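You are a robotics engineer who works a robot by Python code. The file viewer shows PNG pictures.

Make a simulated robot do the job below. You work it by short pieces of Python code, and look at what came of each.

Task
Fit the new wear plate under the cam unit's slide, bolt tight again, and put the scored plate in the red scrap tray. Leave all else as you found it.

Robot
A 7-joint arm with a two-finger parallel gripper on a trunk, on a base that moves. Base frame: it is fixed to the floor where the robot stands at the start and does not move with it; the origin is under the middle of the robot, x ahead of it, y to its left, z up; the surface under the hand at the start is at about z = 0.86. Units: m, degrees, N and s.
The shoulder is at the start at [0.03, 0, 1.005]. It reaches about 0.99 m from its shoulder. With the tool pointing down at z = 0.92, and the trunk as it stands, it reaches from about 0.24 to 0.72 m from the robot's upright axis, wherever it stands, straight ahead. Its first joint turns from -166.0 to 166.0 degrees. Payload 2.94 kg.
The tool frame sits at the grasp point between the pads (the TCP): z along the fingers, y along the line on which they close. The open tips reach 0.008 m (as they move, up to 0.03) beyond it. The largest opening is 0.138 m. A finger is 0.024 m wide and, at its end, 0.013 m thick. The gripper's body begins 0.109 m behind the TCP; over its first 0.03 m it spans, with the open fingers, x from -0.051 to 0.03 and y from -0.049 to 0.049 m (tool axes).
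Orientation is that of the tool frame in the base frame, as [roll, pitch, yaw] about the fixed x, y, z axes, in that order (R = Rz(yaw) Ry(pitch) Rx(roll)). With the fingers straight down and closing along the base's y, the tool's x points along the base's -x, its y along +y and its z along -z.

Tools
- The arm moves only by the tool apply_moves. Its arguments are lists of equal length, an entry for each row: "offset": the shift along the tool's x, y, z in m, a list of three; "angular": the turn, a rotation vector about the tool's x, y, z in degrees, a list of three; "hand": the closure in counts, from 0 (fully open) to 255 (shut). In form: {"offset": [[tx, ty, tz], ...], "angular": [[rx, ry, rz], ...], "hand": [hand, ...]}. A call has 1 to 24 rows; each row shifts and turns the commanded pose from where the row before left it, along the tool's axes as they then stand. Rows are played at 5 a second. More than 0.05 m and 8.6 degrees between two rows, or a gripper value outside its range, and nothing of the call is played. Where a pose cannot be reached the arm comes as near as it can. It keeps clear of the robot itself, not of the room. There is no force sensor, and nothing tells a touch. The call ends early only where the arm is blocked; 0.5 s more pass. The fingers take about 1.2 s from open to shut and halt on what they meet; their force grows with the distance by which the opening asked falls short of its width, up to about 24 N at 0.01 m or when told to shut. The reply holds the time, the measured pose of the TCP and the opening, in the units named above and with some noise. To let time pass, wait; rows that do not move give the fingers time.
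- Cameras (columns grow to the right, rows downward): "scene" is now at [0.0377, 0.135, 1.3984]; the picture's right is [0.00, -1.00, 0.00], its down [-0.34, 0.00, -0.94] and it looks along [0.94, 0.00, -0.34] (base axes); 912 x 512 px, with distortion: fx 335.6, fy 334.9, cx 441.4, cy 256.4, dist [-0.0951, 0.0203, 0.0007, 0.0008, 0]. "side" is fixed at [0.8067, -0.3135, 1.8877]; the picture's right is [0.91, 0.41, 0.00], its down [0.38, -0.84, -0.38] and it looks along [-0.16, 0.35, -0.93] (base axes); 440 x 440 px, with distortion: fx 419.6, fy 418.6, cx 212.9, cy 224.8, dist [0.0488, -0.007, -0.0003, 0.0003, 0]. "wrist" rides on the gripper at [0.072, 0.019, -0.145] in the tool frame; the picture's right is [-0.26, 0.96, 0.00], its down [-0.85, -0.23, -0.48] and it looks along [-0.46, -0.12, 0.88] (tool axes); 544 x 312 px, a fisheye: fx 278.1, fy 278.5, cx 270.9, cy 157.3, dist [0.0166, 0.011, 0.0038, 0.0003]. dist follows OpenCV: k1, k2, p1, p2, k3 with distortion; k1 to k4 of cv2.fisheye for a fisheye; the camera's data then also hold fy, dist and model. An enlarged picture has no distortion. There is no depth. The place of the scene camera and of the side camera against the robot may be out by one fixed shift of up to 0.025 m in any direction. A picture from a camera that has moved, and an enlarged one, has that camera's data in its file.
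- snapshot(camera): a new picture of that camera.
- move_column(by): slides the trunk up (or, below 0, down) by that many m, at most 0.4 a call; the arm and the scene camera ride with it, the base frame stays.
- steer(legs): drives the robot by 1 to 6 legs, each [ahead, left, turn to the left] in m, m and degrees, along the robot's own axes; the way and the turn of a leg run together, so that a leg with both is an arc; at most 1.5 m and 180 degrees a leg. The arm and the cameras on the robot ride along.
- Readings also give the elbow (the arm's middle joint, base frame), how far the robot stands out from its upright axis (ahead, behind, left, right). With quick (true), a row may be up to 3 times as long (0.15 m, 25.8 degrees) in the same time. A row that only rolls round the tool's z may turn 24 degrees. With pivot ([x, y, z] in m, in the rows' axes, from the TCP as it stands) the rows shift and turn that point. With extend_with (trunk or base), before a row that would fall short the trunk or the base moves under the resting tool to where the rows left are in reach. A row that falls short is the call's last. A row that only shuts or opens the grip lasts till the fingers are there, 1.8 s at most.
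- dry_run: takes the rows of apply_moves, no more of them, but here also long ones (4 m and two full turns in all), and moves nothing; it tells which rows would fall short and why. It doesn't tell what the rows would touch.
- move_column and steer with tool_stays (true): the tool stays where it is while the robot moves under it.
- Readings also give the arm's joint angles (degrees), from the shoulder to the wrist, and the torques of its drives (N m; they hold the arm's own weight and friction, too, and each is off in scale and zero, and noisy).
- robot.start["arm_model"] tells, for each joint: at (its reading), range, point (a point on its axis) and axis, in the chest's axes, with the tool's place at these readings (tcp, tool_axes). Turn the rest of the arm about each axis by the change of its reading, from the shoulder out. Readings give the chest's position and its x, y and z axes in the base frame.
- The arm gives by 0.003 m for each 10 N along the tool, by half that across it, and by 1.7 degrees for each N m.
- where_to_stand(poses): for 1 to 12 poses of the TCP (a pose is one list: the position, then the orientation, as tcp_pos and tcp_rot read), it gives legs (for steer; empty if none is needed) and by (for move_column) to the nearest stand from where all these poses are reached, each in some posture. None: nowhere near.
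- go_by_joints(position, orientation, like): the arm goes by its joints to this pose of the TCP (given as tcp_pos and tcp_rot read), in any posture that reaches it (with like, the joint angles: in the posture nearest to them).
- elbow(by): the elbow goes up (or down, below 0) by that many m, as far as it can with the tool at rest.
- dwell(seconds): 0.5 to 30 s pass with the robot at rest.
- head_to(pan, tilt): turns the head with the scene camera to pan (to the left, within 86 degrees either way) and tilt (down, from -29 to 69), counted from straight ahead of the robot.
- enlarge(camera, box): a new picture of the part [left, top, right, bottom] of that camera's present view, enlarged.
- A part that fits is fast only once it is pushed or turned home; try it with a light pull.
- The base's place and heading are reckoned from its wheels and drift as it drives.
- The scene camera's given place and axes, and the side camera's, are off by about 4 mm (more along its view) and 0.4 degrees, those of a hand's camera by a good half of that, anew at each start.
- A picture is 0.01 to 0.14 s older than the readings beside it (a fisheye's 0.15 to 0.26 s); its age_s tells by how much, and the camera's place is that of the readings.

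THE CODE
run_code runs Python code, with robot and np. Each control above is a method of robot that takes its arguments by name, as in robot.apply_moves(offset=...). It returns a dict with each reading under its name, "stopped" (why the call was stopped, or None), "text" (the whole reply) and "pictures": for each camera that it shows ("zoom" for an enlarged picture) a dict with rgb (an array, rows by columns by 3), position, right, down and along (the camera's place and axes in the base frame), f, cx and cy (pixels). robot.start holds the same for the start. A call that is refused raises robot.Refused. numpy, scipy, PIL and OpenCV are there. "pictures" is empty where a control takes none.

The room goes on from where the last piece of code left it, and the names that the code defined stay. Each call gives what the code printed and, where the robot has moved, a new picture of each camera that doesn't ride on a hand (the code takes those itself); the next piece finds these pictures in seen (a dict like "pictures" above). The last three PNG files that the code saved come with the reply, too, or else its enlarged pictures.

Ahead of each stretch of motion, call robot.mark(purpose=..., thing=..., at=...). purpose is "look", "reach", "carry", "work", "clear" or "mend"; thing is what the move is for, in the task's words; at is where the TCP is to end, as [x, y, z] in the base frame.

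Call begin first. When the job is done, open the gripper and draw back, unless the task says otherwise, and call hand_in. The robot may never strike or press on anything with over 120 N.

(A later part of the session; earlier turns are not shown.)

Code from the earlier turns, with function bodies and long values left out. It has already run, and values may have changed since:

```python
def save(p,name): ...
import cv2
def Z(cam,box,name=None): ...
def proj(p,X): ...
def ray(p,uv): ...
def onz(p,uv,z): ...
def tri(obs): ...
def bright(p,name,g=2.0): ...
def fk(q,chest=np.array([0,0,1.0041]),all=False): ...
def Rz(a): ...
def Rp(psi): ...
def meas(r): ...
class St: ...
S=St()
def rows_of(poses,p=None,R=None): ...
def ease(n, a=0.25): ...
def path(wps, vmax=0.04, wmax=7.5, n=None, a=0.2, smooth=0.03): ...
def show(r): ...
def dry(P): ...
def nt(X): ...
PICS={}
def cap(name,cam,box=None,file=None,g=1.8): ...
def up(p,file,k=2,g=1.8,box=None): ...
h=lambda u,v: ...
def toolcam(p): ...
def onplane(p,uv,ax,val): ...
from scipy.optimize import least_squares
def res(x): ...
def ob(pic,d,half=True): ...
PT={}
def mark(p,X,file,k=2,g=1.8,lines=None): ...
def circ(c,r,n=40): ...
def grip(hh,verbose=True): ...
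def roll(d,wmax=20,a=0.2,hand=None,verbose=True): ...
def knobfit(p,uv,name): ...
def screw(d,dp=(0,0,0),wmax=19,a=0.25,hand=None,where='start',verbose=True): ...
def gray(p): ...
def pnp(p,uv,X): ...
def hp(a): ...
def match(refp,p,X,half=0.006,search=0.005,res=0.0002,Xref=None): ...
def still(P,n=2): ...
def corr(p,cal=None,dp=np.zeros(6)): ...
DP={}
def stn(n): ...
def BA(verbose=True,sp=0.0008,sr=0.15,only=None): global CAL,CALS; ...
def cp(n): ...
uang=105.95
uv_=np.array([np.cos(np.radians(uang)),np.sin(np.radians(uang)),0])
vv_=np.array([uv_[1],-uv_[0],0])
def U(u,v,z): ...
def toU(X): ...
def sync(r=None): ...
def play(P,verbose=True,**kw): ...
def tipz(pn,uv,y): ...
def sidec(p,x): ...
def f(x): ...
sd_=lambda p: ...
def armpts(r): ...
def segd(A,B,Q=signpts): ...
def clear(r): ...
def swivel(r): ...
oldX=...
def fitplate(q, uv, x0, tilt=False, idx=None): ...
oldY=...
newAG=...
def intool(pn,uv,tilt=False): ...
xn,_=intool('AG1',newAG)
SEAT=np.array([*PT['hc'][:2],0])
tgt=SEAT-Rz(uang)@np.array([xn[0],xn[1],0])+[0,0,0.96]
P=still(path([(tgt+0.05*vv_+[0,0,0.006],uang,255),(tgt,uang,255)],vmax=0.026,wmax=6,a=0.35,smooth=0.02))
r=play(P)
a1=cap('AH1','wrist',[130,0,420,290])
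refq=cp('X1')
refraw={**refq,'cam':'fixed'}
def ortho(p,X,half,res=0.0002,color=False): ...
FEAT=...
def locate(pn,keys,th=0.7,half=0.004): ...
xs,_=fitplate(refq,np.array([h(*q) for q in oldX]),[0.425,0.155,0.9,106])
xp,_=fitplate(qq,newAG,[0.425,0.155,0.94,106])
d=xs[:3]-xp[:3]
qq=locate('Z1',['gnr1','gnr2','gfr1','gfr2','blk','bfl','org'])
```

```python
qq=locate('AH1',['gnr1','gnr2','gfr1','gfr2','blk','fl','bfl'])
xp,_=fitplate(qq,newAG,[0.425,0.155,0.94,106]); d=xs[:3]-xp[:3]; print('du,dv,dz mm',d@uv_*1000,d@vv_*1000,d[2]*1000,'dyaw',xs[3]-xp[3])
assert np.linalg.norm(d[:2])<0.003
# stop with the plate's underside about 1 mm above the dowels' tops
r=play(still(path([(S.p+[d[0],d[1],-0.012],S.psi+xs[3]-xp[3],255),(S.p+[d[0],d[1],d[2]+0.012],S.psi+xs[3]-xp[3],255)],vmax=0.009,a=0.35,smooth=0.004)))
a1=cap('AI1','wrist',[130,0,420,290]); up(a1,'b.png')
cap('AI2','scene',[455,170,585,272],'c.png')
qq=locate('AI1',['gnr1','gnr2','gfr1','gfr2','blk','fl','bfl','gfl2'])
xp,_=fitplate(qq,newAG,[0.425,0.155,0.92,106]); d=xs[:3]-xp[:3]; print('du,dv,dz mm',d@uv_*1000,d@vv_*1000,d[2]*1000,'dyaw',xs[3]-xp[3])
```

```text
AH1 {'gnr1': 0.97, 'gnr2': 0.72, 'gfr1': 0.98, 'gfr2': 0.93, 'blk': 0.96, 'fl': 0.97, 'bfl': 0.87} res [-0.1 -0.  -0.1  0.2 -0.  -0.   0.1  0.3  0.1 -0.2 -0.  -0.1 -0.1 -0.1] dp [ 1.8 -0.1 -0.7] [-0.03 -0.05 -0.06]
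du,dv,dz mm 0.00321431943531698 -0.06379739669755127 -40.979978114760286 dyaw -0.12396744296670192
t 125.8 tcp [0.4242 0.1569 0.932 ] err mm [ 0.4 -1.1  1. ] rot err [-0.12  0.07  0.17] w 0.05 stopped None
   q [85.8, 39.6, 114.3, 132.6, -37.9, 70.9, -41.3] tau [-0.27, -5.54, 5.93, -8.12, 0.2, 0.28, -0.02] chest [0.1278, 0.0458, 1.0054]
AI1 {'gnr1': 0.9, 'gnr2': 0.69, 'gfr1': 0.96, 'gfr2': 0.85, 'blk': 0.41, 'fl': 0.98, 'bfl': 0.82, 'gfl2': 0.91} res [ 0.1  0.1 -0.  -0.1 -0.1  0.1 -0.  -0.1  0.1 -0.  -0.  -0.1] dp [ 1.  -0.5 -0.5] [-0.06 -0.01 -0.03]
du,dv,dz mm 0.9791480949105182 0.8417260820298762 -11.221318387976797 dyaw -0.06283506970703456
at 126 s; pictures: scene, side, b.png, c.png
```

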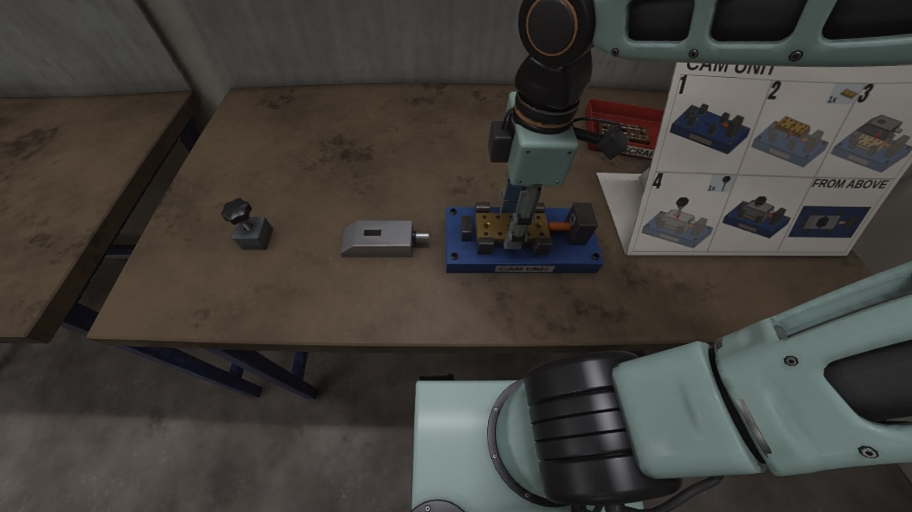

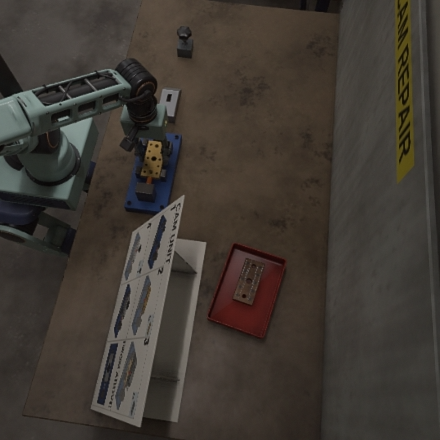

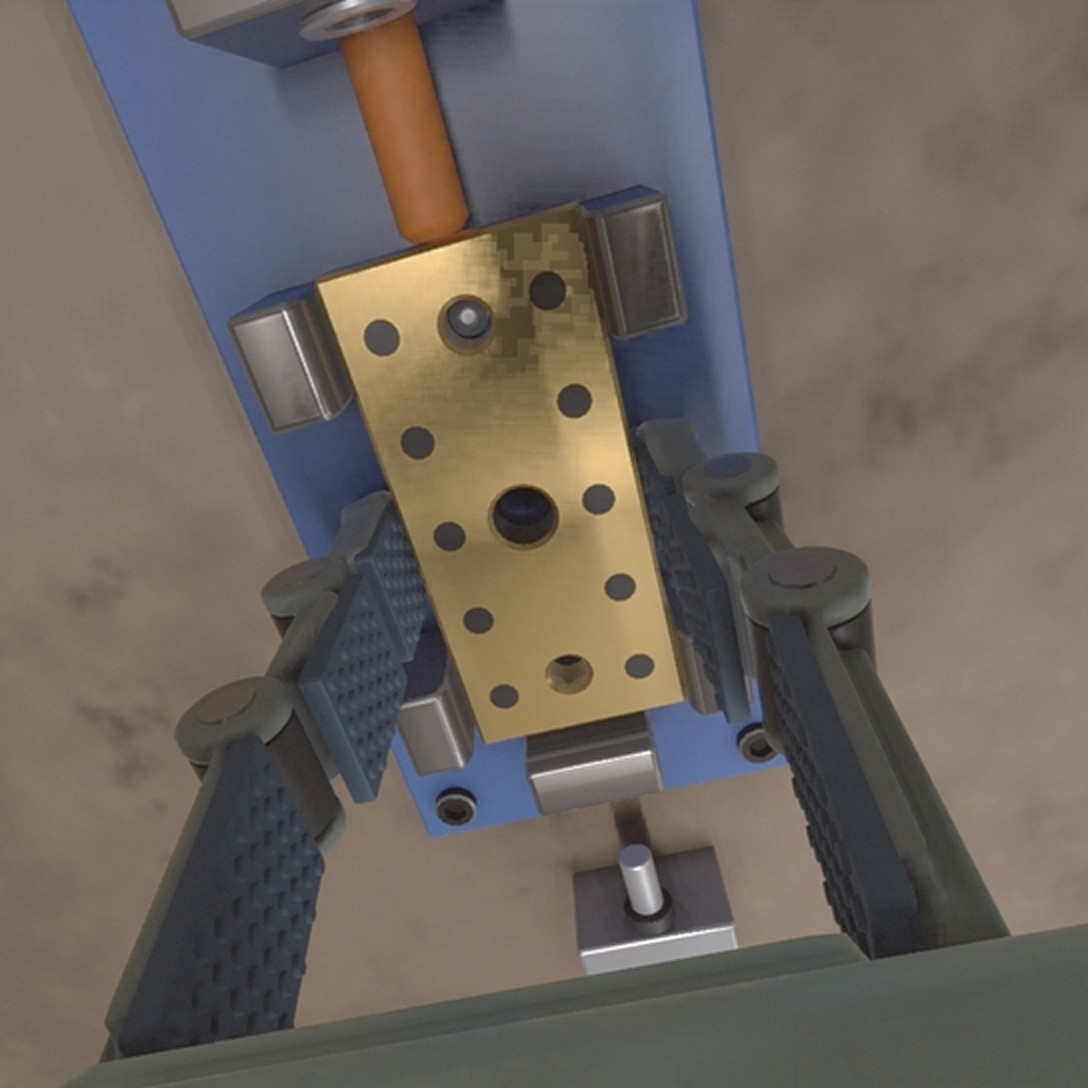

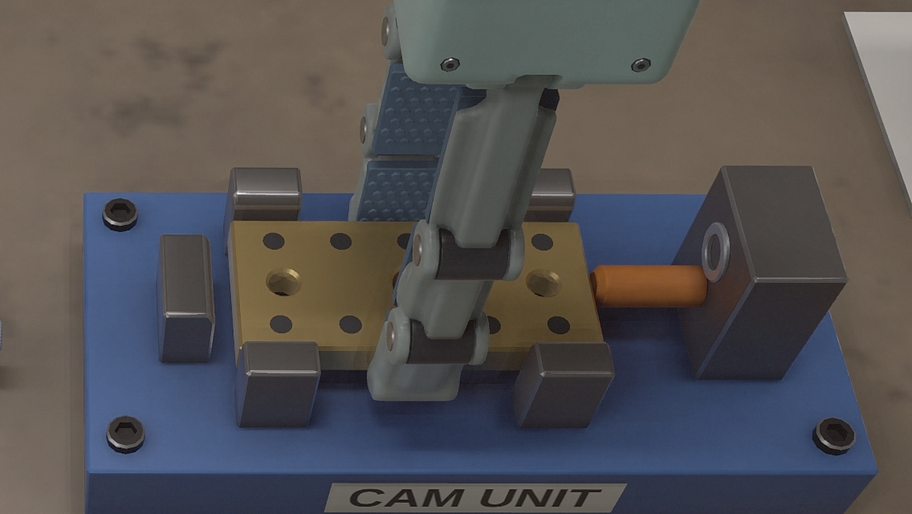

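```python
robot.mark(purpose="work",thing="press the new wear plate onto its dowels",at=(S.p+[d[0],d[1],d[2]]).tolist())
p0=S.p+[d[0],d[1],0]
r=play([(p0+[0,0,z],S.psi,255) for z in (-0.0005,-0.003,-0.007,-0.0105,-0.0128,-0.014,-0.014,-0.014)])
a1=cap('AJ1','wrist',[130,0,420,290]); up(a1,'b.png')
cap('AJ2','scene',[455,170,585,272],'c.png')
qq=locate('AJ1',['gnr1','gnr2','gfr1','gfr2','fl','bfl','gfl2','nl'])
xp,_=fitplate(qq,newAG,[0.425,0.155,0.92,106]); d=xs[:3]-xp[:3]; print('du,dv,dz mm',d@uv_*1000,d@vv_*1000,d[2]*1000,'dyaw',xs[3]-xp[3])
```

```text
t 127.5 tcp [0.4238 0.1578 0.92  ] err mm [-0.5 -1.4  3. ] rot err [-0.    0.    0.27] w 0.05 stopped None
   q [84.5, 39.1, 112.1, 133.5, -38.8, 68.8, -40.8] tau [-0.3, -5.01, 4.64, -7.38, -0.38, -0.76, 0.03] chest [0.1263, 0.044, 1.0059]
AJ1 {'gnr1': 0.9, 'gnr2': 0.62, 'gfr1': 0.95, 'gfr2': 0.8, 'fl': 0.96, 'bfl': 0.74, 'gfl2': 0.9, 'nl': 0.86} res [ 0.1  0.2 -0.1 -0.2 -0.1  0.1  0.  -0.   0.1  0.  -0.  -0.   0.1 -0.2] dp [0.2 0.7 0.2] [-0.04 -0.01 -0.  ]
du,dv,dz mm -0.3487360143977361 -0.2739998526225824 -0.48203123355061717 dyaw -0.07787621264031941
at 128 s; pictures: scene, side, b.png, c.png
```

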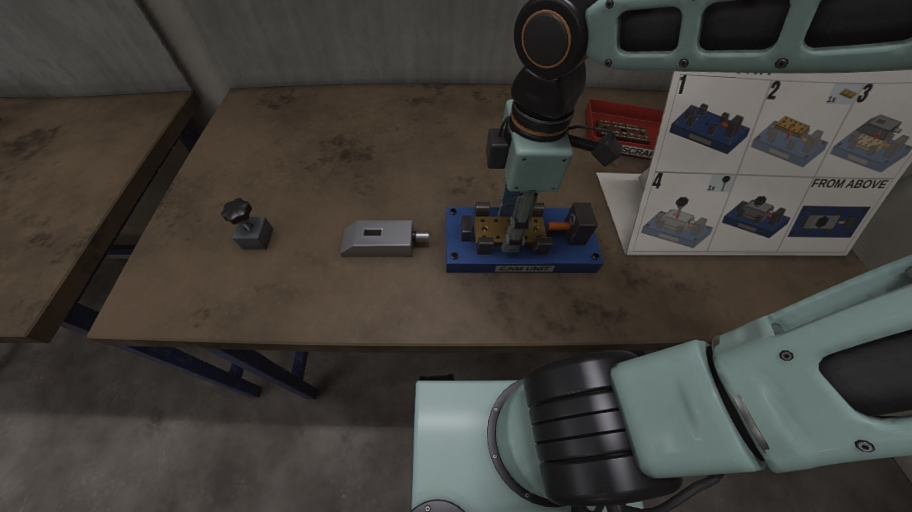

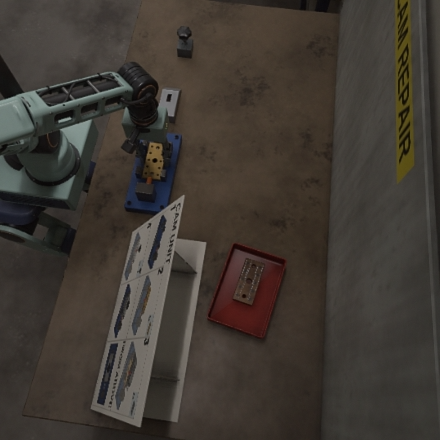

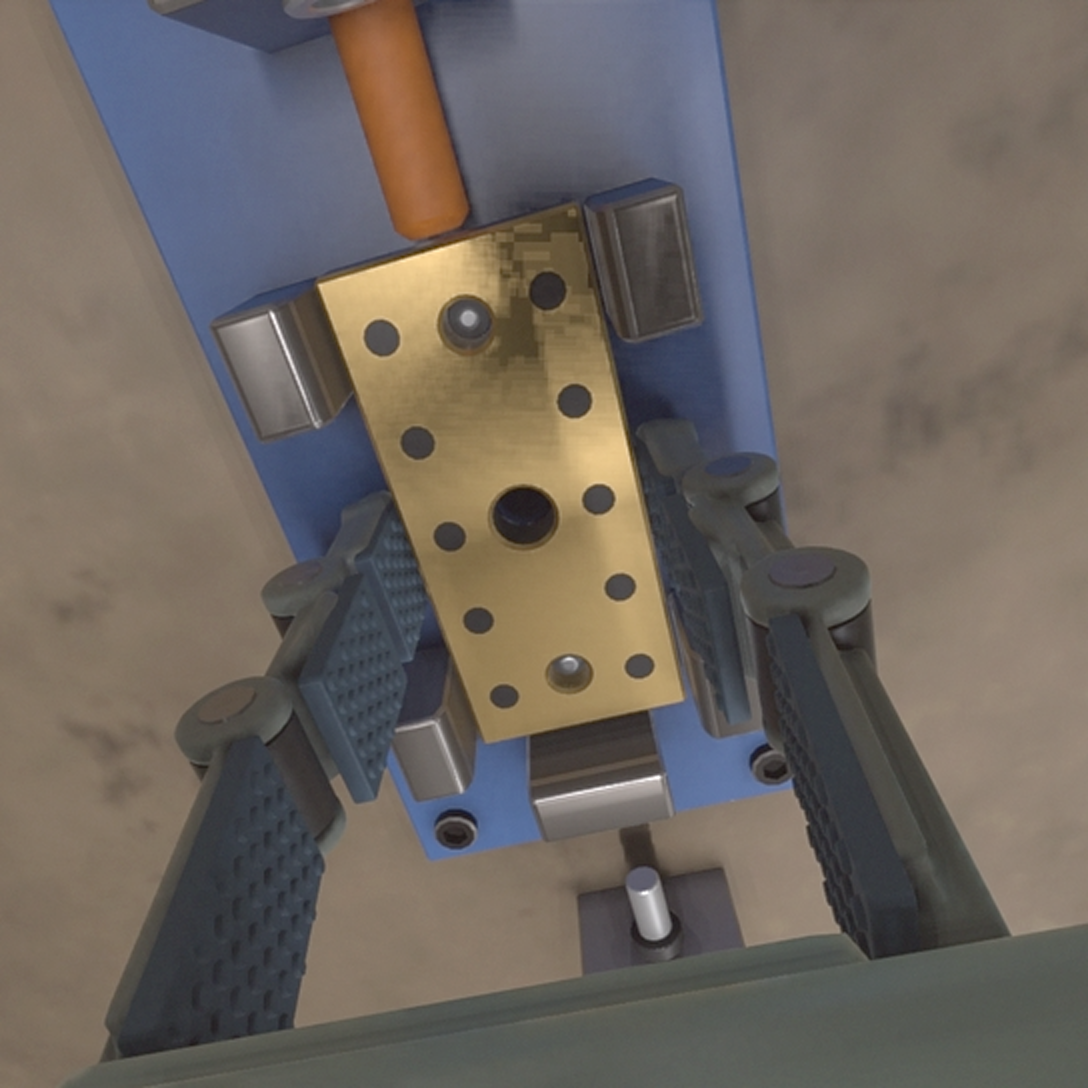

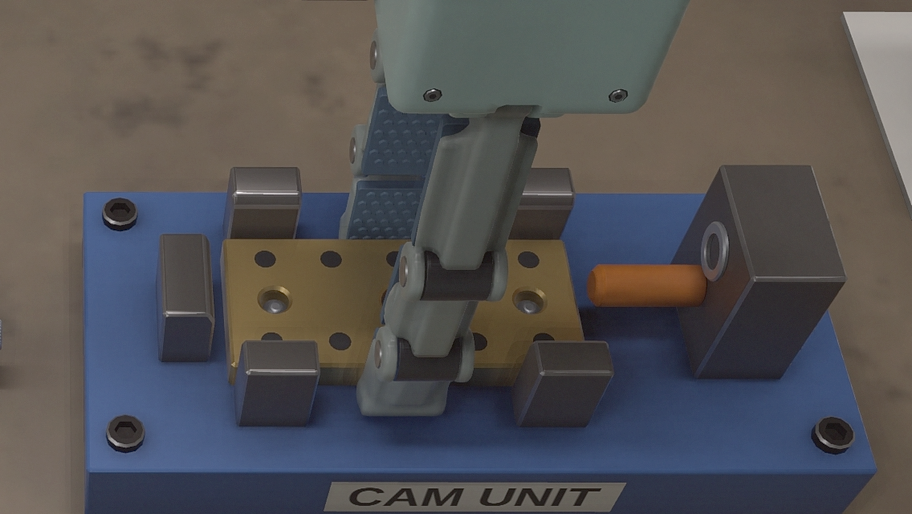

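```python
robot.mark(purpose="clear",thing="new wear plate",at=U(0.003,0,0.965).tolist())
r=play([(S.p+[0,0,0.002],S.psi,135)],False)
robot.mark(purpose="reach",thing="slide",at=U(0.2065,-0.003,0.896).tolist())
P=still(path([(S.p+[0,0,0.05],uang,130),(U(0.185,-0.003,0.972),uang,118),(U(0.2065,-0.003,0.95),uang,118)],vmax=0.035,a=0.25,smooth=0.015))
r=play(P); print(r['elbow'],swivel(r))
a1=cap('AK1','wrist',[140,0,410,270]); up(a1,'b.png')
cap('AK2','scene',[455,192,585,265],'c.png')
```

```text
t 131.3 tcp [0.364  0.3532 0.9506] err mm [-1.7 -0.   0.6] rot err [-0.    0.    0.15] w 0.0735 stopped None
   q [40.5, 15.3, 89.3, 118.0, -17.2, 62.9, -33.4] tau [-0.34, -3.76, 2.67, -7.97, 0.05, 0.1, 0.05] chest [0.1267, 0.0441, 1.0058]
[0.2548, 0.0452, 1.3554] 17.86409045020823
at 131 s; pictures: scene, side, b.png, c.png
```

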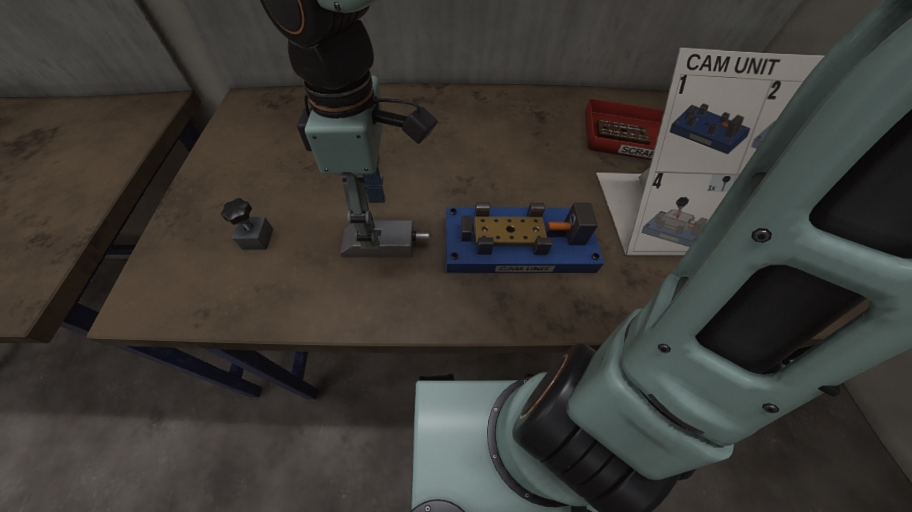

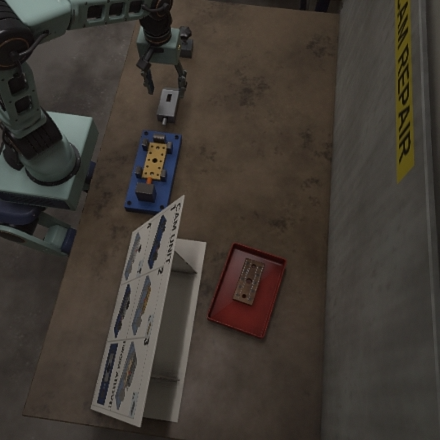

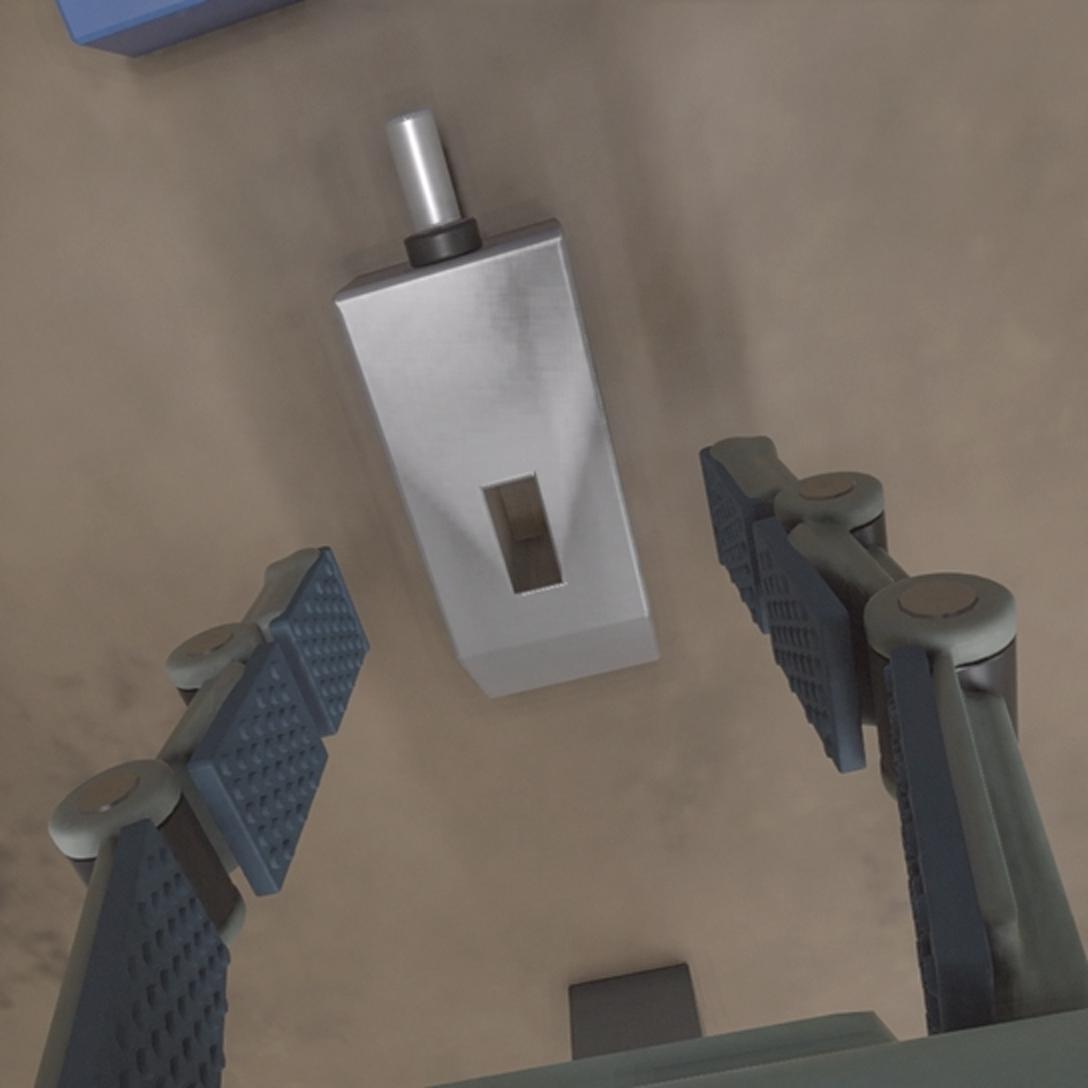

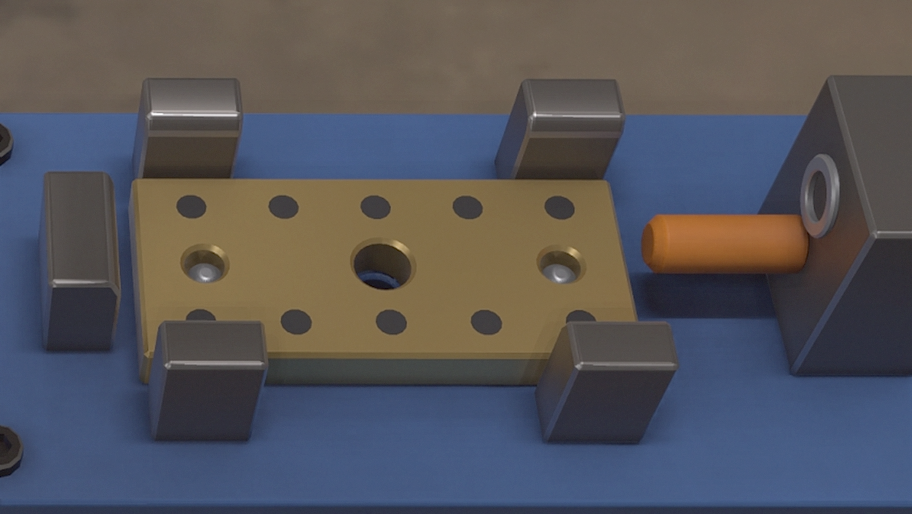

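```python
slT=np.array([h(*q) for q in [(578,250),(354,310),(498,497),(551,480),(578,590),(529,600),(662,622),(475,661)]])
slU=np.array([h(*q) for q in [(590,257),(313,335),(492,556),(554,540),(588,660),(529,672),(684,694),(465,742)]])
SM=toU(onz(cp('T1'),slT,0.9367)); SM[:,2]=0; print(SM)
def fitslide(q,uv,x0,idx=None):
    def X(x):
        a=np.radians(x[3]); u=np.array([np.cos(a),np.sin(a),0]); v=np.array([u[1],-u[0],0])
        Y=x[:3]+SM[:,:1]*u+SM[:,1:2]*v
        return Y if idx is None else Y[idx]
    o=least_squares(lambda x:(proj(q,X(x))-uv).ravel(),list(x0),x_scale=[.001]*3+[1])
    return o.x,np.abs(o.fun).max()
print('seat',fitslide(cp('T1'),slT,[0.425,0.155,0.937,106]),fitslide(cp('U1'),slU,[0.425,0.155,0.937,106]))
slK=np.array([h(*q) for q in [(562,237),(337,302),(482,488),(536,472),(564,583),(514,594),(648,615),(460,657)]])
xk,e=fitslide(cp('AK1'),slK,[0.365,0.355,0.9,106]); print(xk,e,toU(xk[:3]),'rel',xk[:3]-a1['tp'])
```

```text
[[-0.0536 -0.0241  0.    ]
 [-0.0545  0.0239  0.    ]
 [-0.0073  0.0059  0.    ]
 [-0.0081 -0.0069  0.    ]
 [ 0.0204 -0.0064  0.    ]
 [ 0.0199  0.0058  0.    ]
 [ 0.0343 -0.0245  0.    ]
 [ 0.0328  0.0233  0.    ]]
seat (array([  0.4253,   0.1555,   0.9367, 105.9488]), np.float64(0.005901473087192244)) (array([  0.4254,   0.1557,   0.9365, 105.7818]), np.float64(1.834773681259719))
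[  0.3658   0.3568   0.8934 105.7285] 1.1407871958474232 [[ 0.21   -0.0019  0.8934]] rel [ 0.0018  0.0036 -0.0572]
at 131 s; pictures: none, as the robot has not moved
```

```python
dxy=np.array([0.0022,0.0018,0])
r=play(path([(S.p+dxy+[0,0,-0.02],105.7,122),(S.p+dxy+[0,0,-0.0585],105.7,135)],vmax=0.015,a=0.3,smooth=0.005))
r=play([(S.p.copy(),S.psi,255)]*2)
a0=cap('AL1','wrist',[130,0,420,290]); up(a0,'a.png')
assert 0.047<r['width']<0.052
robot.mark(purpose="carry",thing="slide, back onto the new plate",at=U(-0.0015,0,0.934).tolist())
def minjerk(n):
    t=np.arange(1,n+1)/n; return t-np.sin(2*np.pi*t)/(2*np.pi)
def glide(p,psi,n,hand=None):
    e=minjerk(n); return [(S.p+(np.array(p)-S.p)*x,S.psi+(psi-S.psi)*x,S.h if hand is None else hand) for x in e]
r=play(still(glide(S.p+[0,0,0.070],S.psi,12),1))
a1=cap('AM1','wrist',[130,0,420,290]); up(a1,'b.png')
cap('AM2','scene',[310,150,490,282],'c.png')
```

```text
t 133.5 tcp [0.3669 0.3555 0.892 ] err mm [-1.   0.5  0.5] rot err [-0.15  0.17 -0.2 ] w 0.0653 stopped None
   q [26.7, 20.5, 75.5, 122.4, -24.3, 55.0, -27.2] tau [0.15, -6.98, 3.36, -7.02, 0.12, 0.08, 0.0] chest [0.1267, 0.0441, 1.0058]
t 134.5 tcp [0.3673 0.3558 0.8924] err mm [-0.6  0.8  0.9] rot err [-0.3   0.33 -0.2 ] w 0.0498 stopped None
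   q [26.7, 20.5, 75.6, 122.4, -24.2, 55.1, -27.2] tau [-0.02, -6.59, 2.31, -8.65, -0.42, 0.06, -0.06] chest [0.1265, 0.0441, 1.0058]
t 137.2 tcp [0.3666 0.3537 0.9627] err mm [-1.3 -1.3  1.2] rot err [-0.25  0.14 -0.3 ] w 0.0498 stopped None
   q [41.7, 13.7, 89.4, 116.3, -15.0, 64.6, -35.4] tau [-0.45, -3.98, 3.16, -12.36, 0.04, 0.02, 0.05] chest [0.1267, 0.0456, 1.0054]
at 137 s; pictures: scene, side, a.png, b.png, c.png
```

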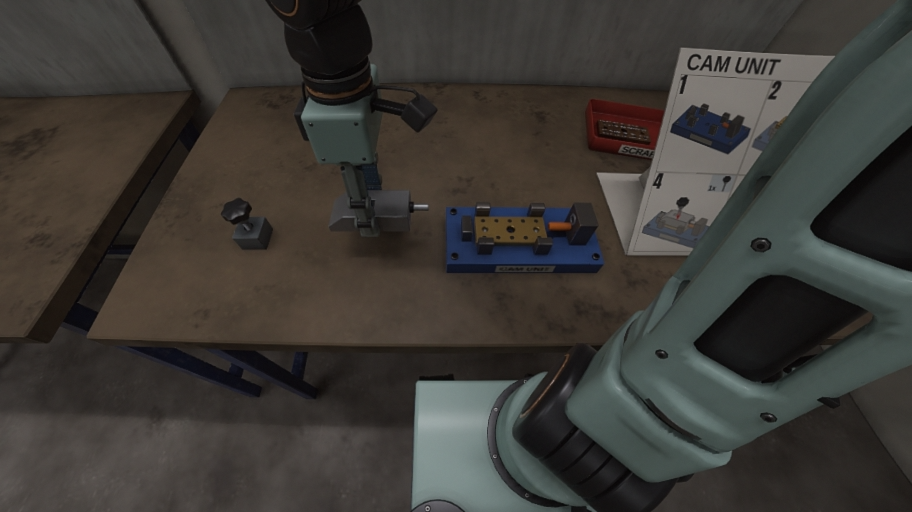

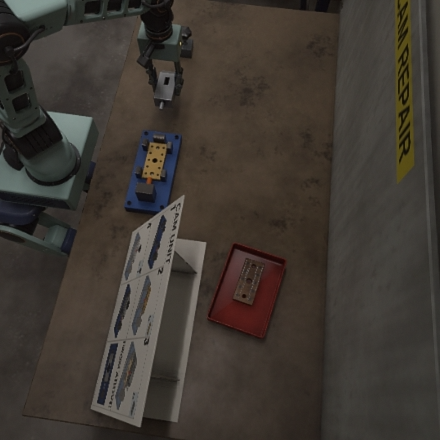

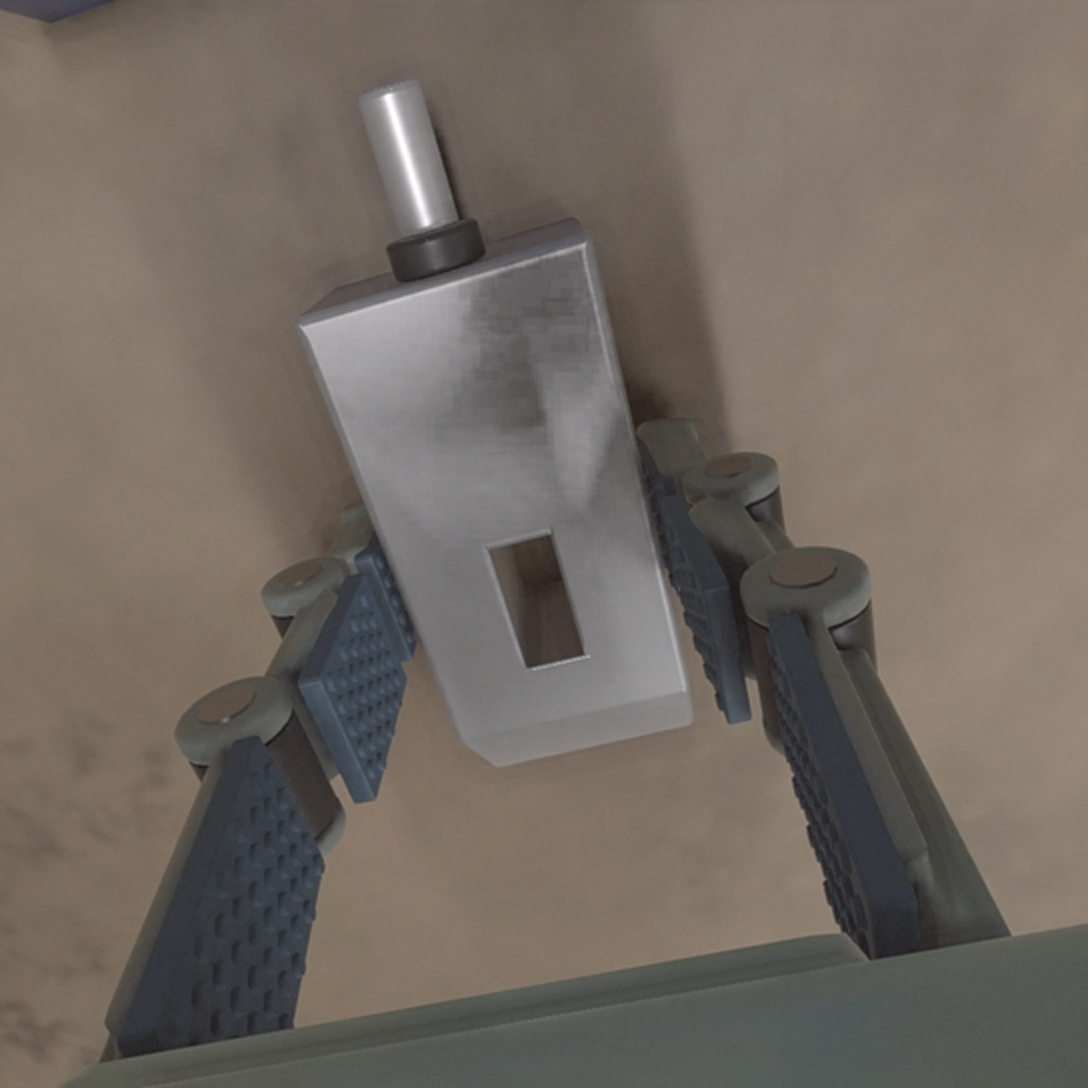

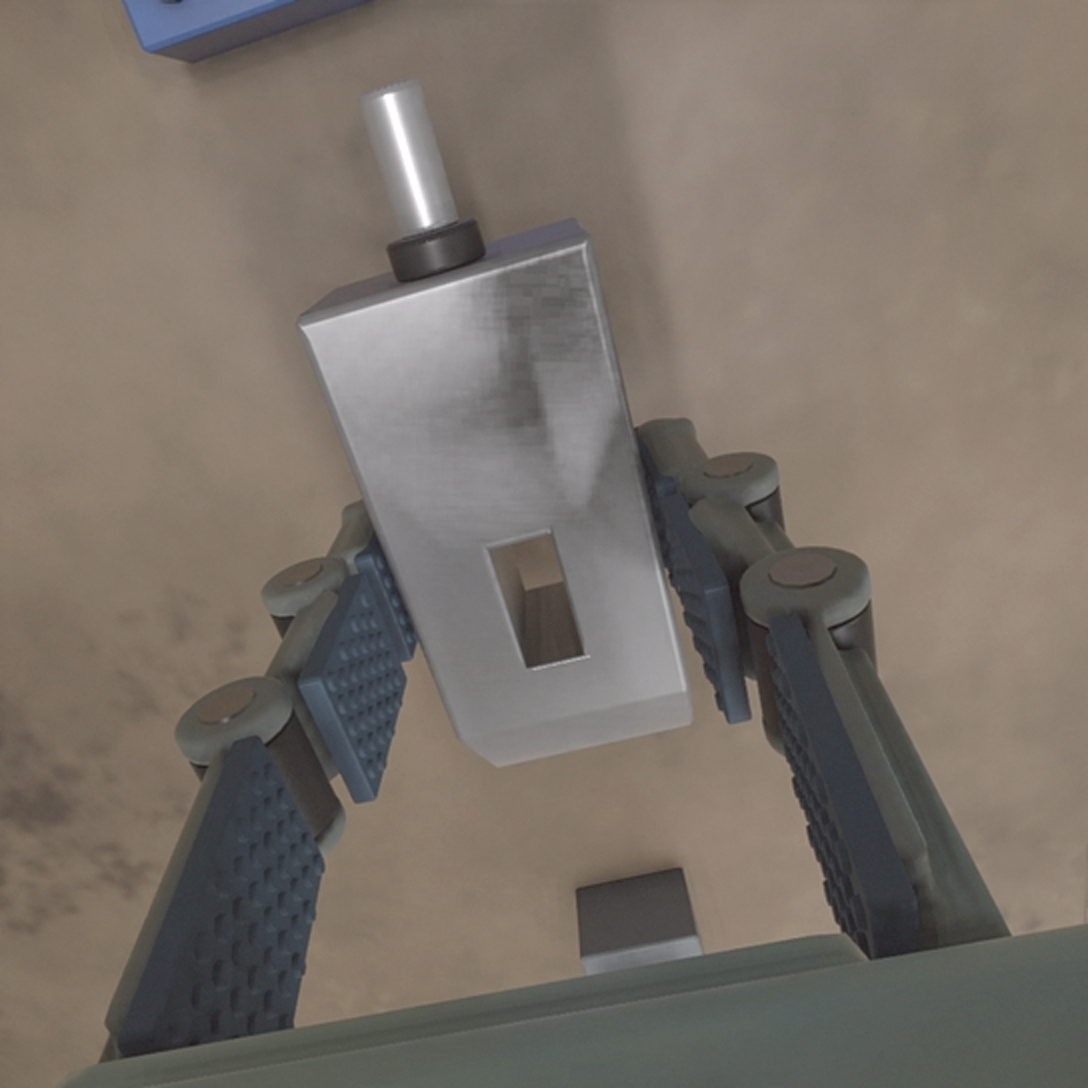

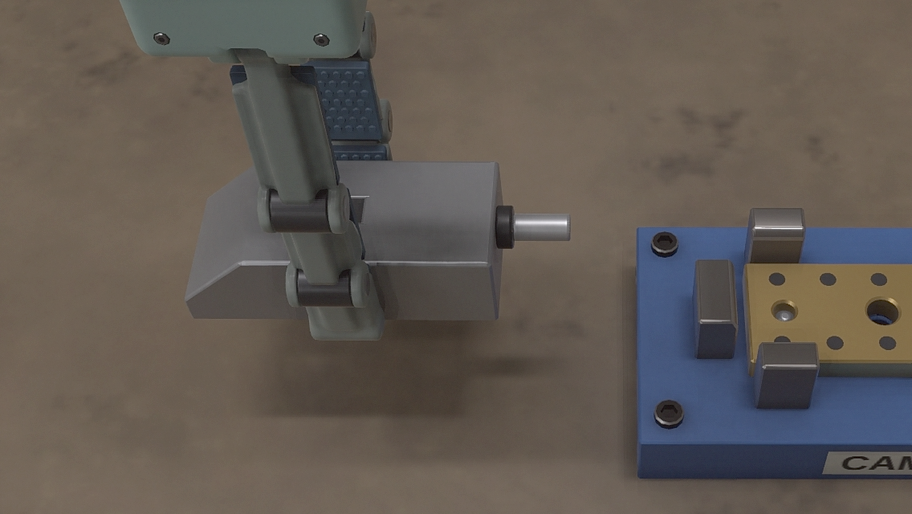

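```python
slM=np.array([h(*q) for q in [(586,243),(301,324),(487,548),(551,531),(586,657),(527,668),(684,691),(462,740)]])
def toolq(pn):
    p=toolcam(corr(PICS[pn])); F=np.diag([-1.,1,-1])
    for k in ('position','right','down','along'): p[k]=F@p[k]
    return p
print(fitslide(toolq('U1'),slU,[0,0,0,0])); xt,e=fitslide(toolq('AM1'),slM,[0,0,0,0]); print(xt,e)
SLS=np.array([0.4253,0.1555,0.9366]); 
tgt=SLS-Rz(uang)@np.array([xt[0],xt[1],0]); tgt[2]=S.p[2]; tgt+=[-0.0008,0.0003,0]; print(tgt,toU(tgt))
r=play(still(glide(tgt,105.85-xt[3],19)))
a1=cap('AN1','wrist',[130,0,420,290]); up(a1,'b.png')
cap('AN2','scene',[455,160,585,272],'c.png')
```

```text
(array([ 0.0031, -0.0011,  0.0002, -0.1104]), np.float64(1.8985811808460085))
[ 0.0019 -0.0018  0.0019  0.2391] 1.7591007241090892
[0.4233 0.1535 0.9615] [[-0.0013 -0.0025  0.9615]]
t 141.5 tcp [0.4232 0.1532 0.9613] err mm [-0.1 -0.3 -0.2] rot err [-0.25  0.14 -0.21] w 0.0498 stopped None
   q [89.6, 38.5, 119.1, 129.3, -34.2, 75.1, -43.8] tau [-0.37, -4.6, 6.89, -10.91, 0.08, 0.1, 0.06] chest [0.1268, 0.0453, 1.0055]
at 142 s; pictures: scene, side, b.png, c.png
```

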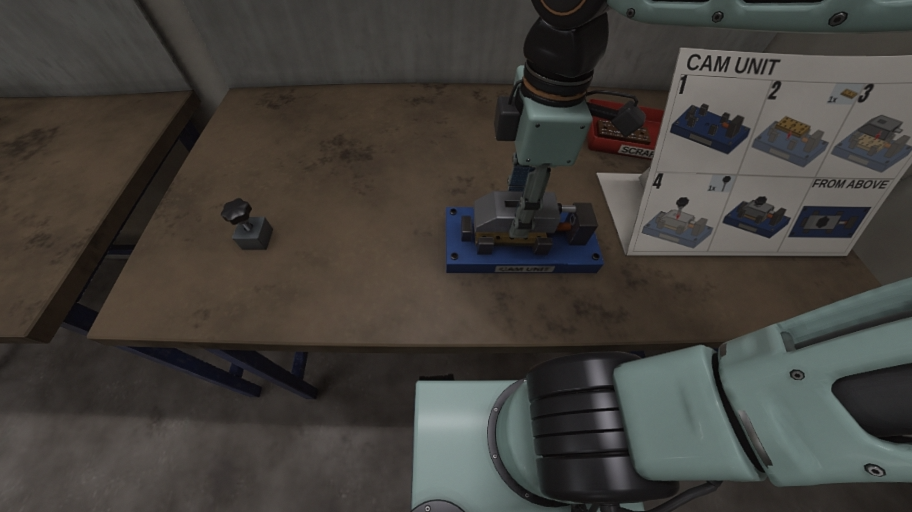

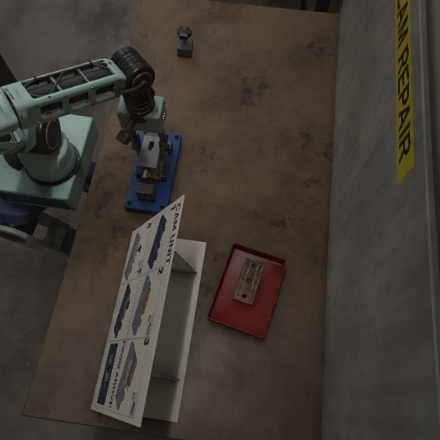

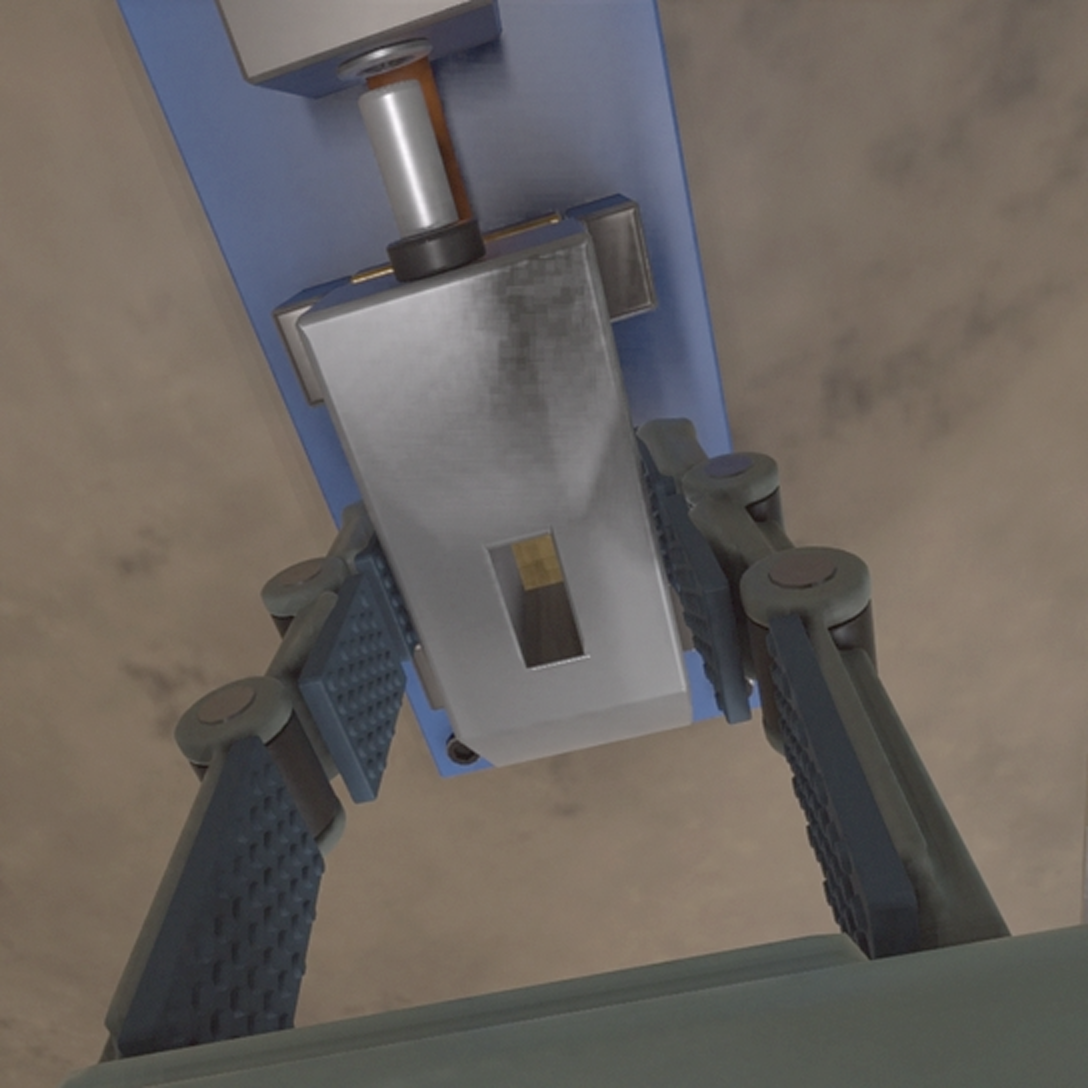

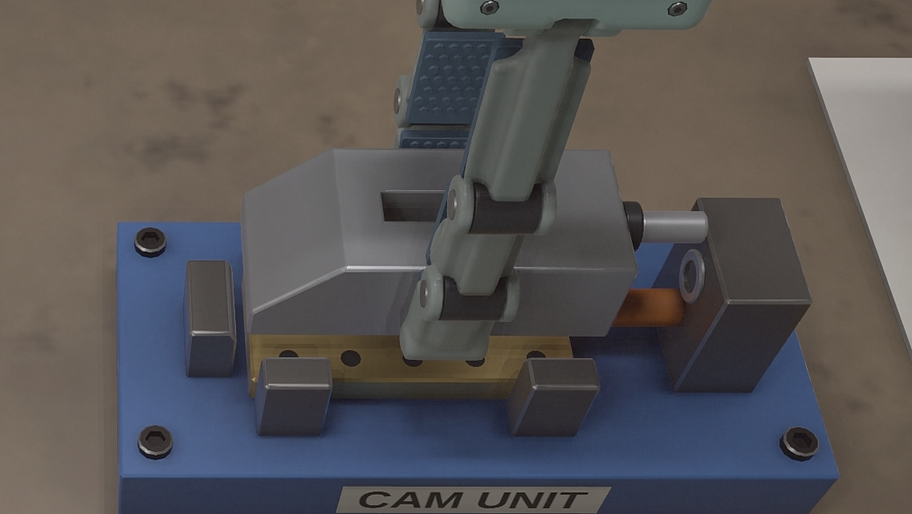

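```python
qU=locate('U1',['gnr1','gnr2','gfr1','gfr2','blk','fl','bfl','nl']); x0,_=fitslide(qU,slU,[0.425,0.155,0.937,106])
qq=locate('AN1',['gnr1','gnr2','gfr1','gfr2','blk','bfl','fl']); x1,_=fitslide(qq,slM,[0.425,0.155,0.96,106])
d=x0[:3]-x1[:3]; print(x0,x1,'du,dv,dz mm',d@uv_*1000,d@vv_*1000,d[2]*1000,'dyaw',x0[3]-x1[3])
print('tcp U',toU(PICS['U1']['tp']+DP['U'][:3]),'now',toU(a1['tp']+DP['AN'][:3]))
```

```text
U1 {'gnr1': 0.94, 'gnr2': 0.7, 'gfr1': 0.95, 'gfr2': 0.83, 'blk': 0.98, 'fl': 0.98, 'bfl': 0.86, 'nl': 0.83} res [ 0.1  0.1  0.2  0.1 -0.   0.  -0.1  0.  -0.  -0.1 -0.1 -0.1 -0.1 -0.1  0.  -0.1] dp [-0.3  0.3  0.4] [-0.07 -0.01 -0.11]
AN1 {'gnr1': 0.96, 'gnr2': 0.72, 'gfr1': 0.98, 'gfr2': 0.79, 'blk': 0.99, 'bfl': 0.85, 'fl': 0.47} res [-0.1 -0.2  0.2  0.  -0.2 -0.  -0.1  0.1  0.2  0.1 -0.1 -0. ] dp [0.6 0.  0.1] [-0.01 -0.03 -0.02]
[  0.4251   0.1557   0.9364 105.6975] [  0.4238   0.1551   0.9639 105.5212] du,dv,dz mm 0.1778616023961709 1.4118928807029874 -27.46595903039928 dyaw 0.1763406482083809
tcp U [[-0.0027 -0.0014  0.9364]] now [[-0.0017 -0.0021  0.9614]]
at 142 s; pictures: none, as the robot has not moved
```

```python
lat=0.0011*vv_+0.0*uv_
e=minjerk(10); p0=S.p.copy()
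P=[(p0+lat*min(1,(i+1)/2)+[0,0,-0.0290*x],S.psi+0.2*min(1,(i+1)/2),255) for i,x in enumerate(e)]
r=play(still(P))
a1=cap('AO1','wrist',[130,0,420,290]); up(a1,'b.png')
cap('AO2','scene',[455,150,585,262],'c.png')
qq=locate('AO1',['gnr1','gnr2','gfr1','gfr2','blk','bfl','fl','nl']); x1,_=fitslide(qq,slM,[0.425,0.155,0.94,106])
d=x0[:3]-x1[:3]; print('du,dv,dz mm',d@uv_*1000,d@vv_*1000,d[2]*1000,'dyaw',x0[3]-x1[3])
```

```text
t 144.0 tcp [0.4254 0.1527 0.9337] err mm [ 1.  -1.1  1.2] rot err [-0.25  0.14 -0.31] w 0.0498 stopped None
   q [88.1, 37.6, 114.8, 132.2, -36.0, 70.2, -43.7] tau [-0.16, -4.47, 6.07, -8.61, 0.5, 0.61, 0.08] chest [0.1269, 0.0453, 1.0059]
AO1 {'gnr1': 0.91, 'gnr2': 0.65, 'gfr1': 0.94, 'gfr2': 0.77, 'blk': 0.98, 'bfl': 0.86, 'fl': 0.98, 'nl': 0.82} res [ 0.1  0.2 -0.1 -0.1 -0.1  0.1  0.2 -0.1 -0.   0.2 -0.1 -0.1  0.  -0.2] dp [ 0.4 -0.6 -0.7] [-0.02 -0.07 -0.1 ]
du,dv,dz mm 0.9832361906253089 0.3949820527881056 0.15676976581335822 dyaw 0.03400763553690922
at 144 s; pictures: scene, side, b.png, c.png
```

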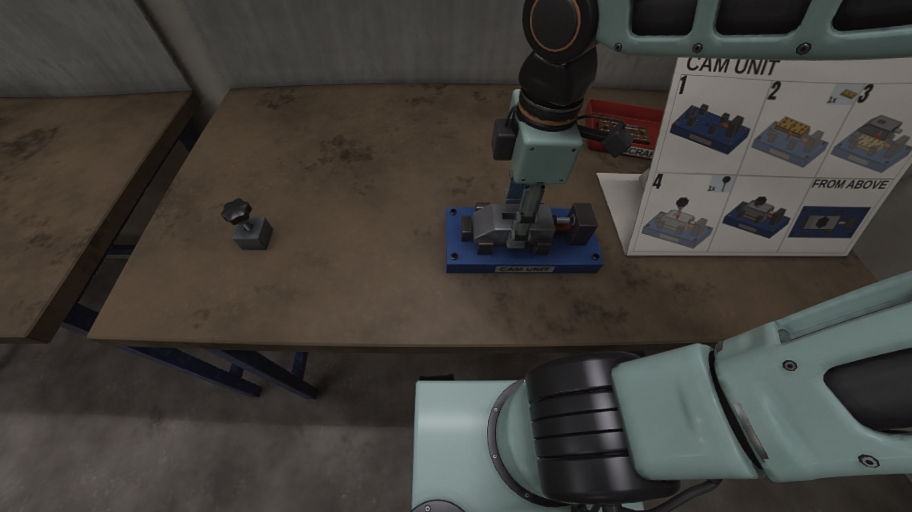

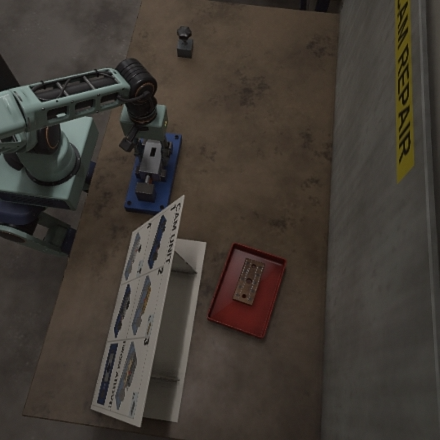

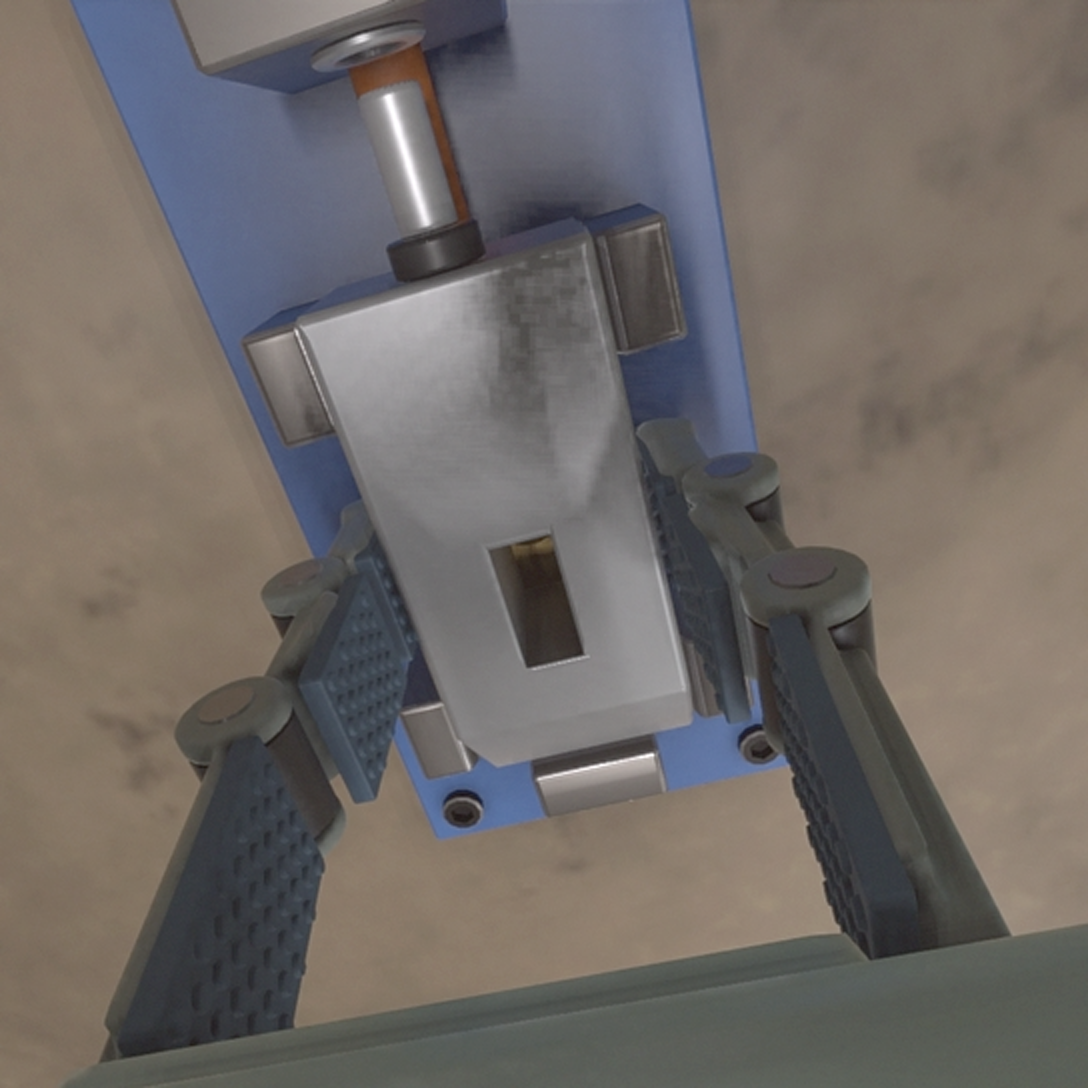

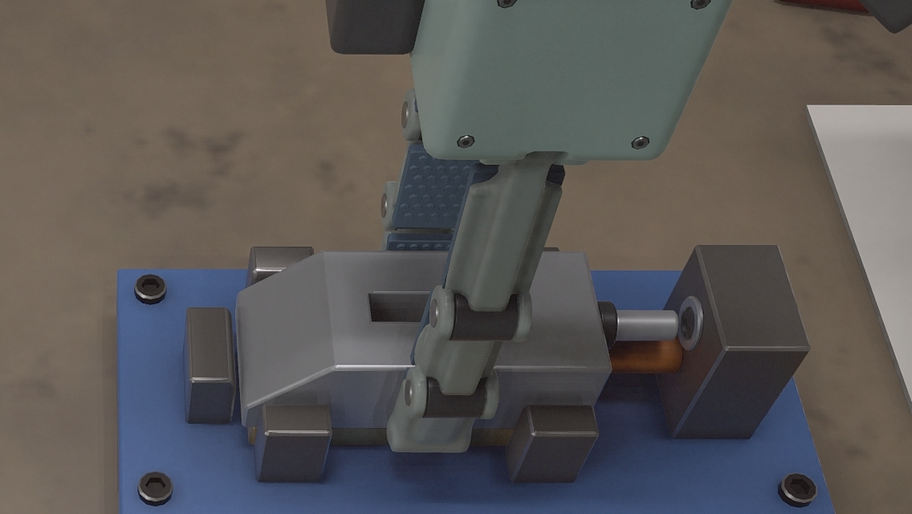

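```python
pn=S.p+0.0014*uv_
r=play([(pn,S.psi,255),(pn,S.psi,255),(pn,S.psi,130)])
robot.mark(purpose="reach",thing="bolt",at=[0.319,0.562,0.948])
P=still(path([(S.p+[0,0,0.058],uang+2,128),([0.335,0.50,1.015],185,128),([0.3195,0.5625,0.995],195,130)],vmax=0.04,a=0.2,smooth=0.02))
dry(P)
r=play(P); print(r['elbow'],swivel(r))
a1=cap('AP1','wrist',[205,45,345,185]); up(a1,'a.png')
cap('AP2','scene',[205,180,295,260],'b.png')
a3=cap('AP3','side',[150,10,224,84]); up(a3,'c.png')
```

```text
t 144.9 tcp [0.424  0.1557 0.9325] err mm [0.  0.5 0. ] rot err [ 0.22 -0.04  0.09] w 0.0676 stopped None
   q [88.0, 37.7, 114.7, 132.6, -36.2, 69.7, -43.6] tau [-0.78, -4.95, 4.3, -7.22, 0.16, 0.16, -0.01] chest [0.1274, 0.0449, 1.0066]
19 every row is in reach
t 148.9 tcp [0.3199 0.5611 0.9952] err mm [ 0.4 -1.4  0.2] rot err [0.04 0.22 0.1 ] w 0.0671 stopped None
   q [-14.0, 45.8, 76.2, 78.0, -44.1, 88.6, -93.5] tau [-0.22, -15.55, 6.36, -6.21, -0.01, -0.05, 0.09] chest [0.1273, 0.0449, 1.0062]
[0.3694, 0.2187, 1.2512] 50.82260925012497
at 149 s; pictures: scene, side, a.png, b.png, c.png
```

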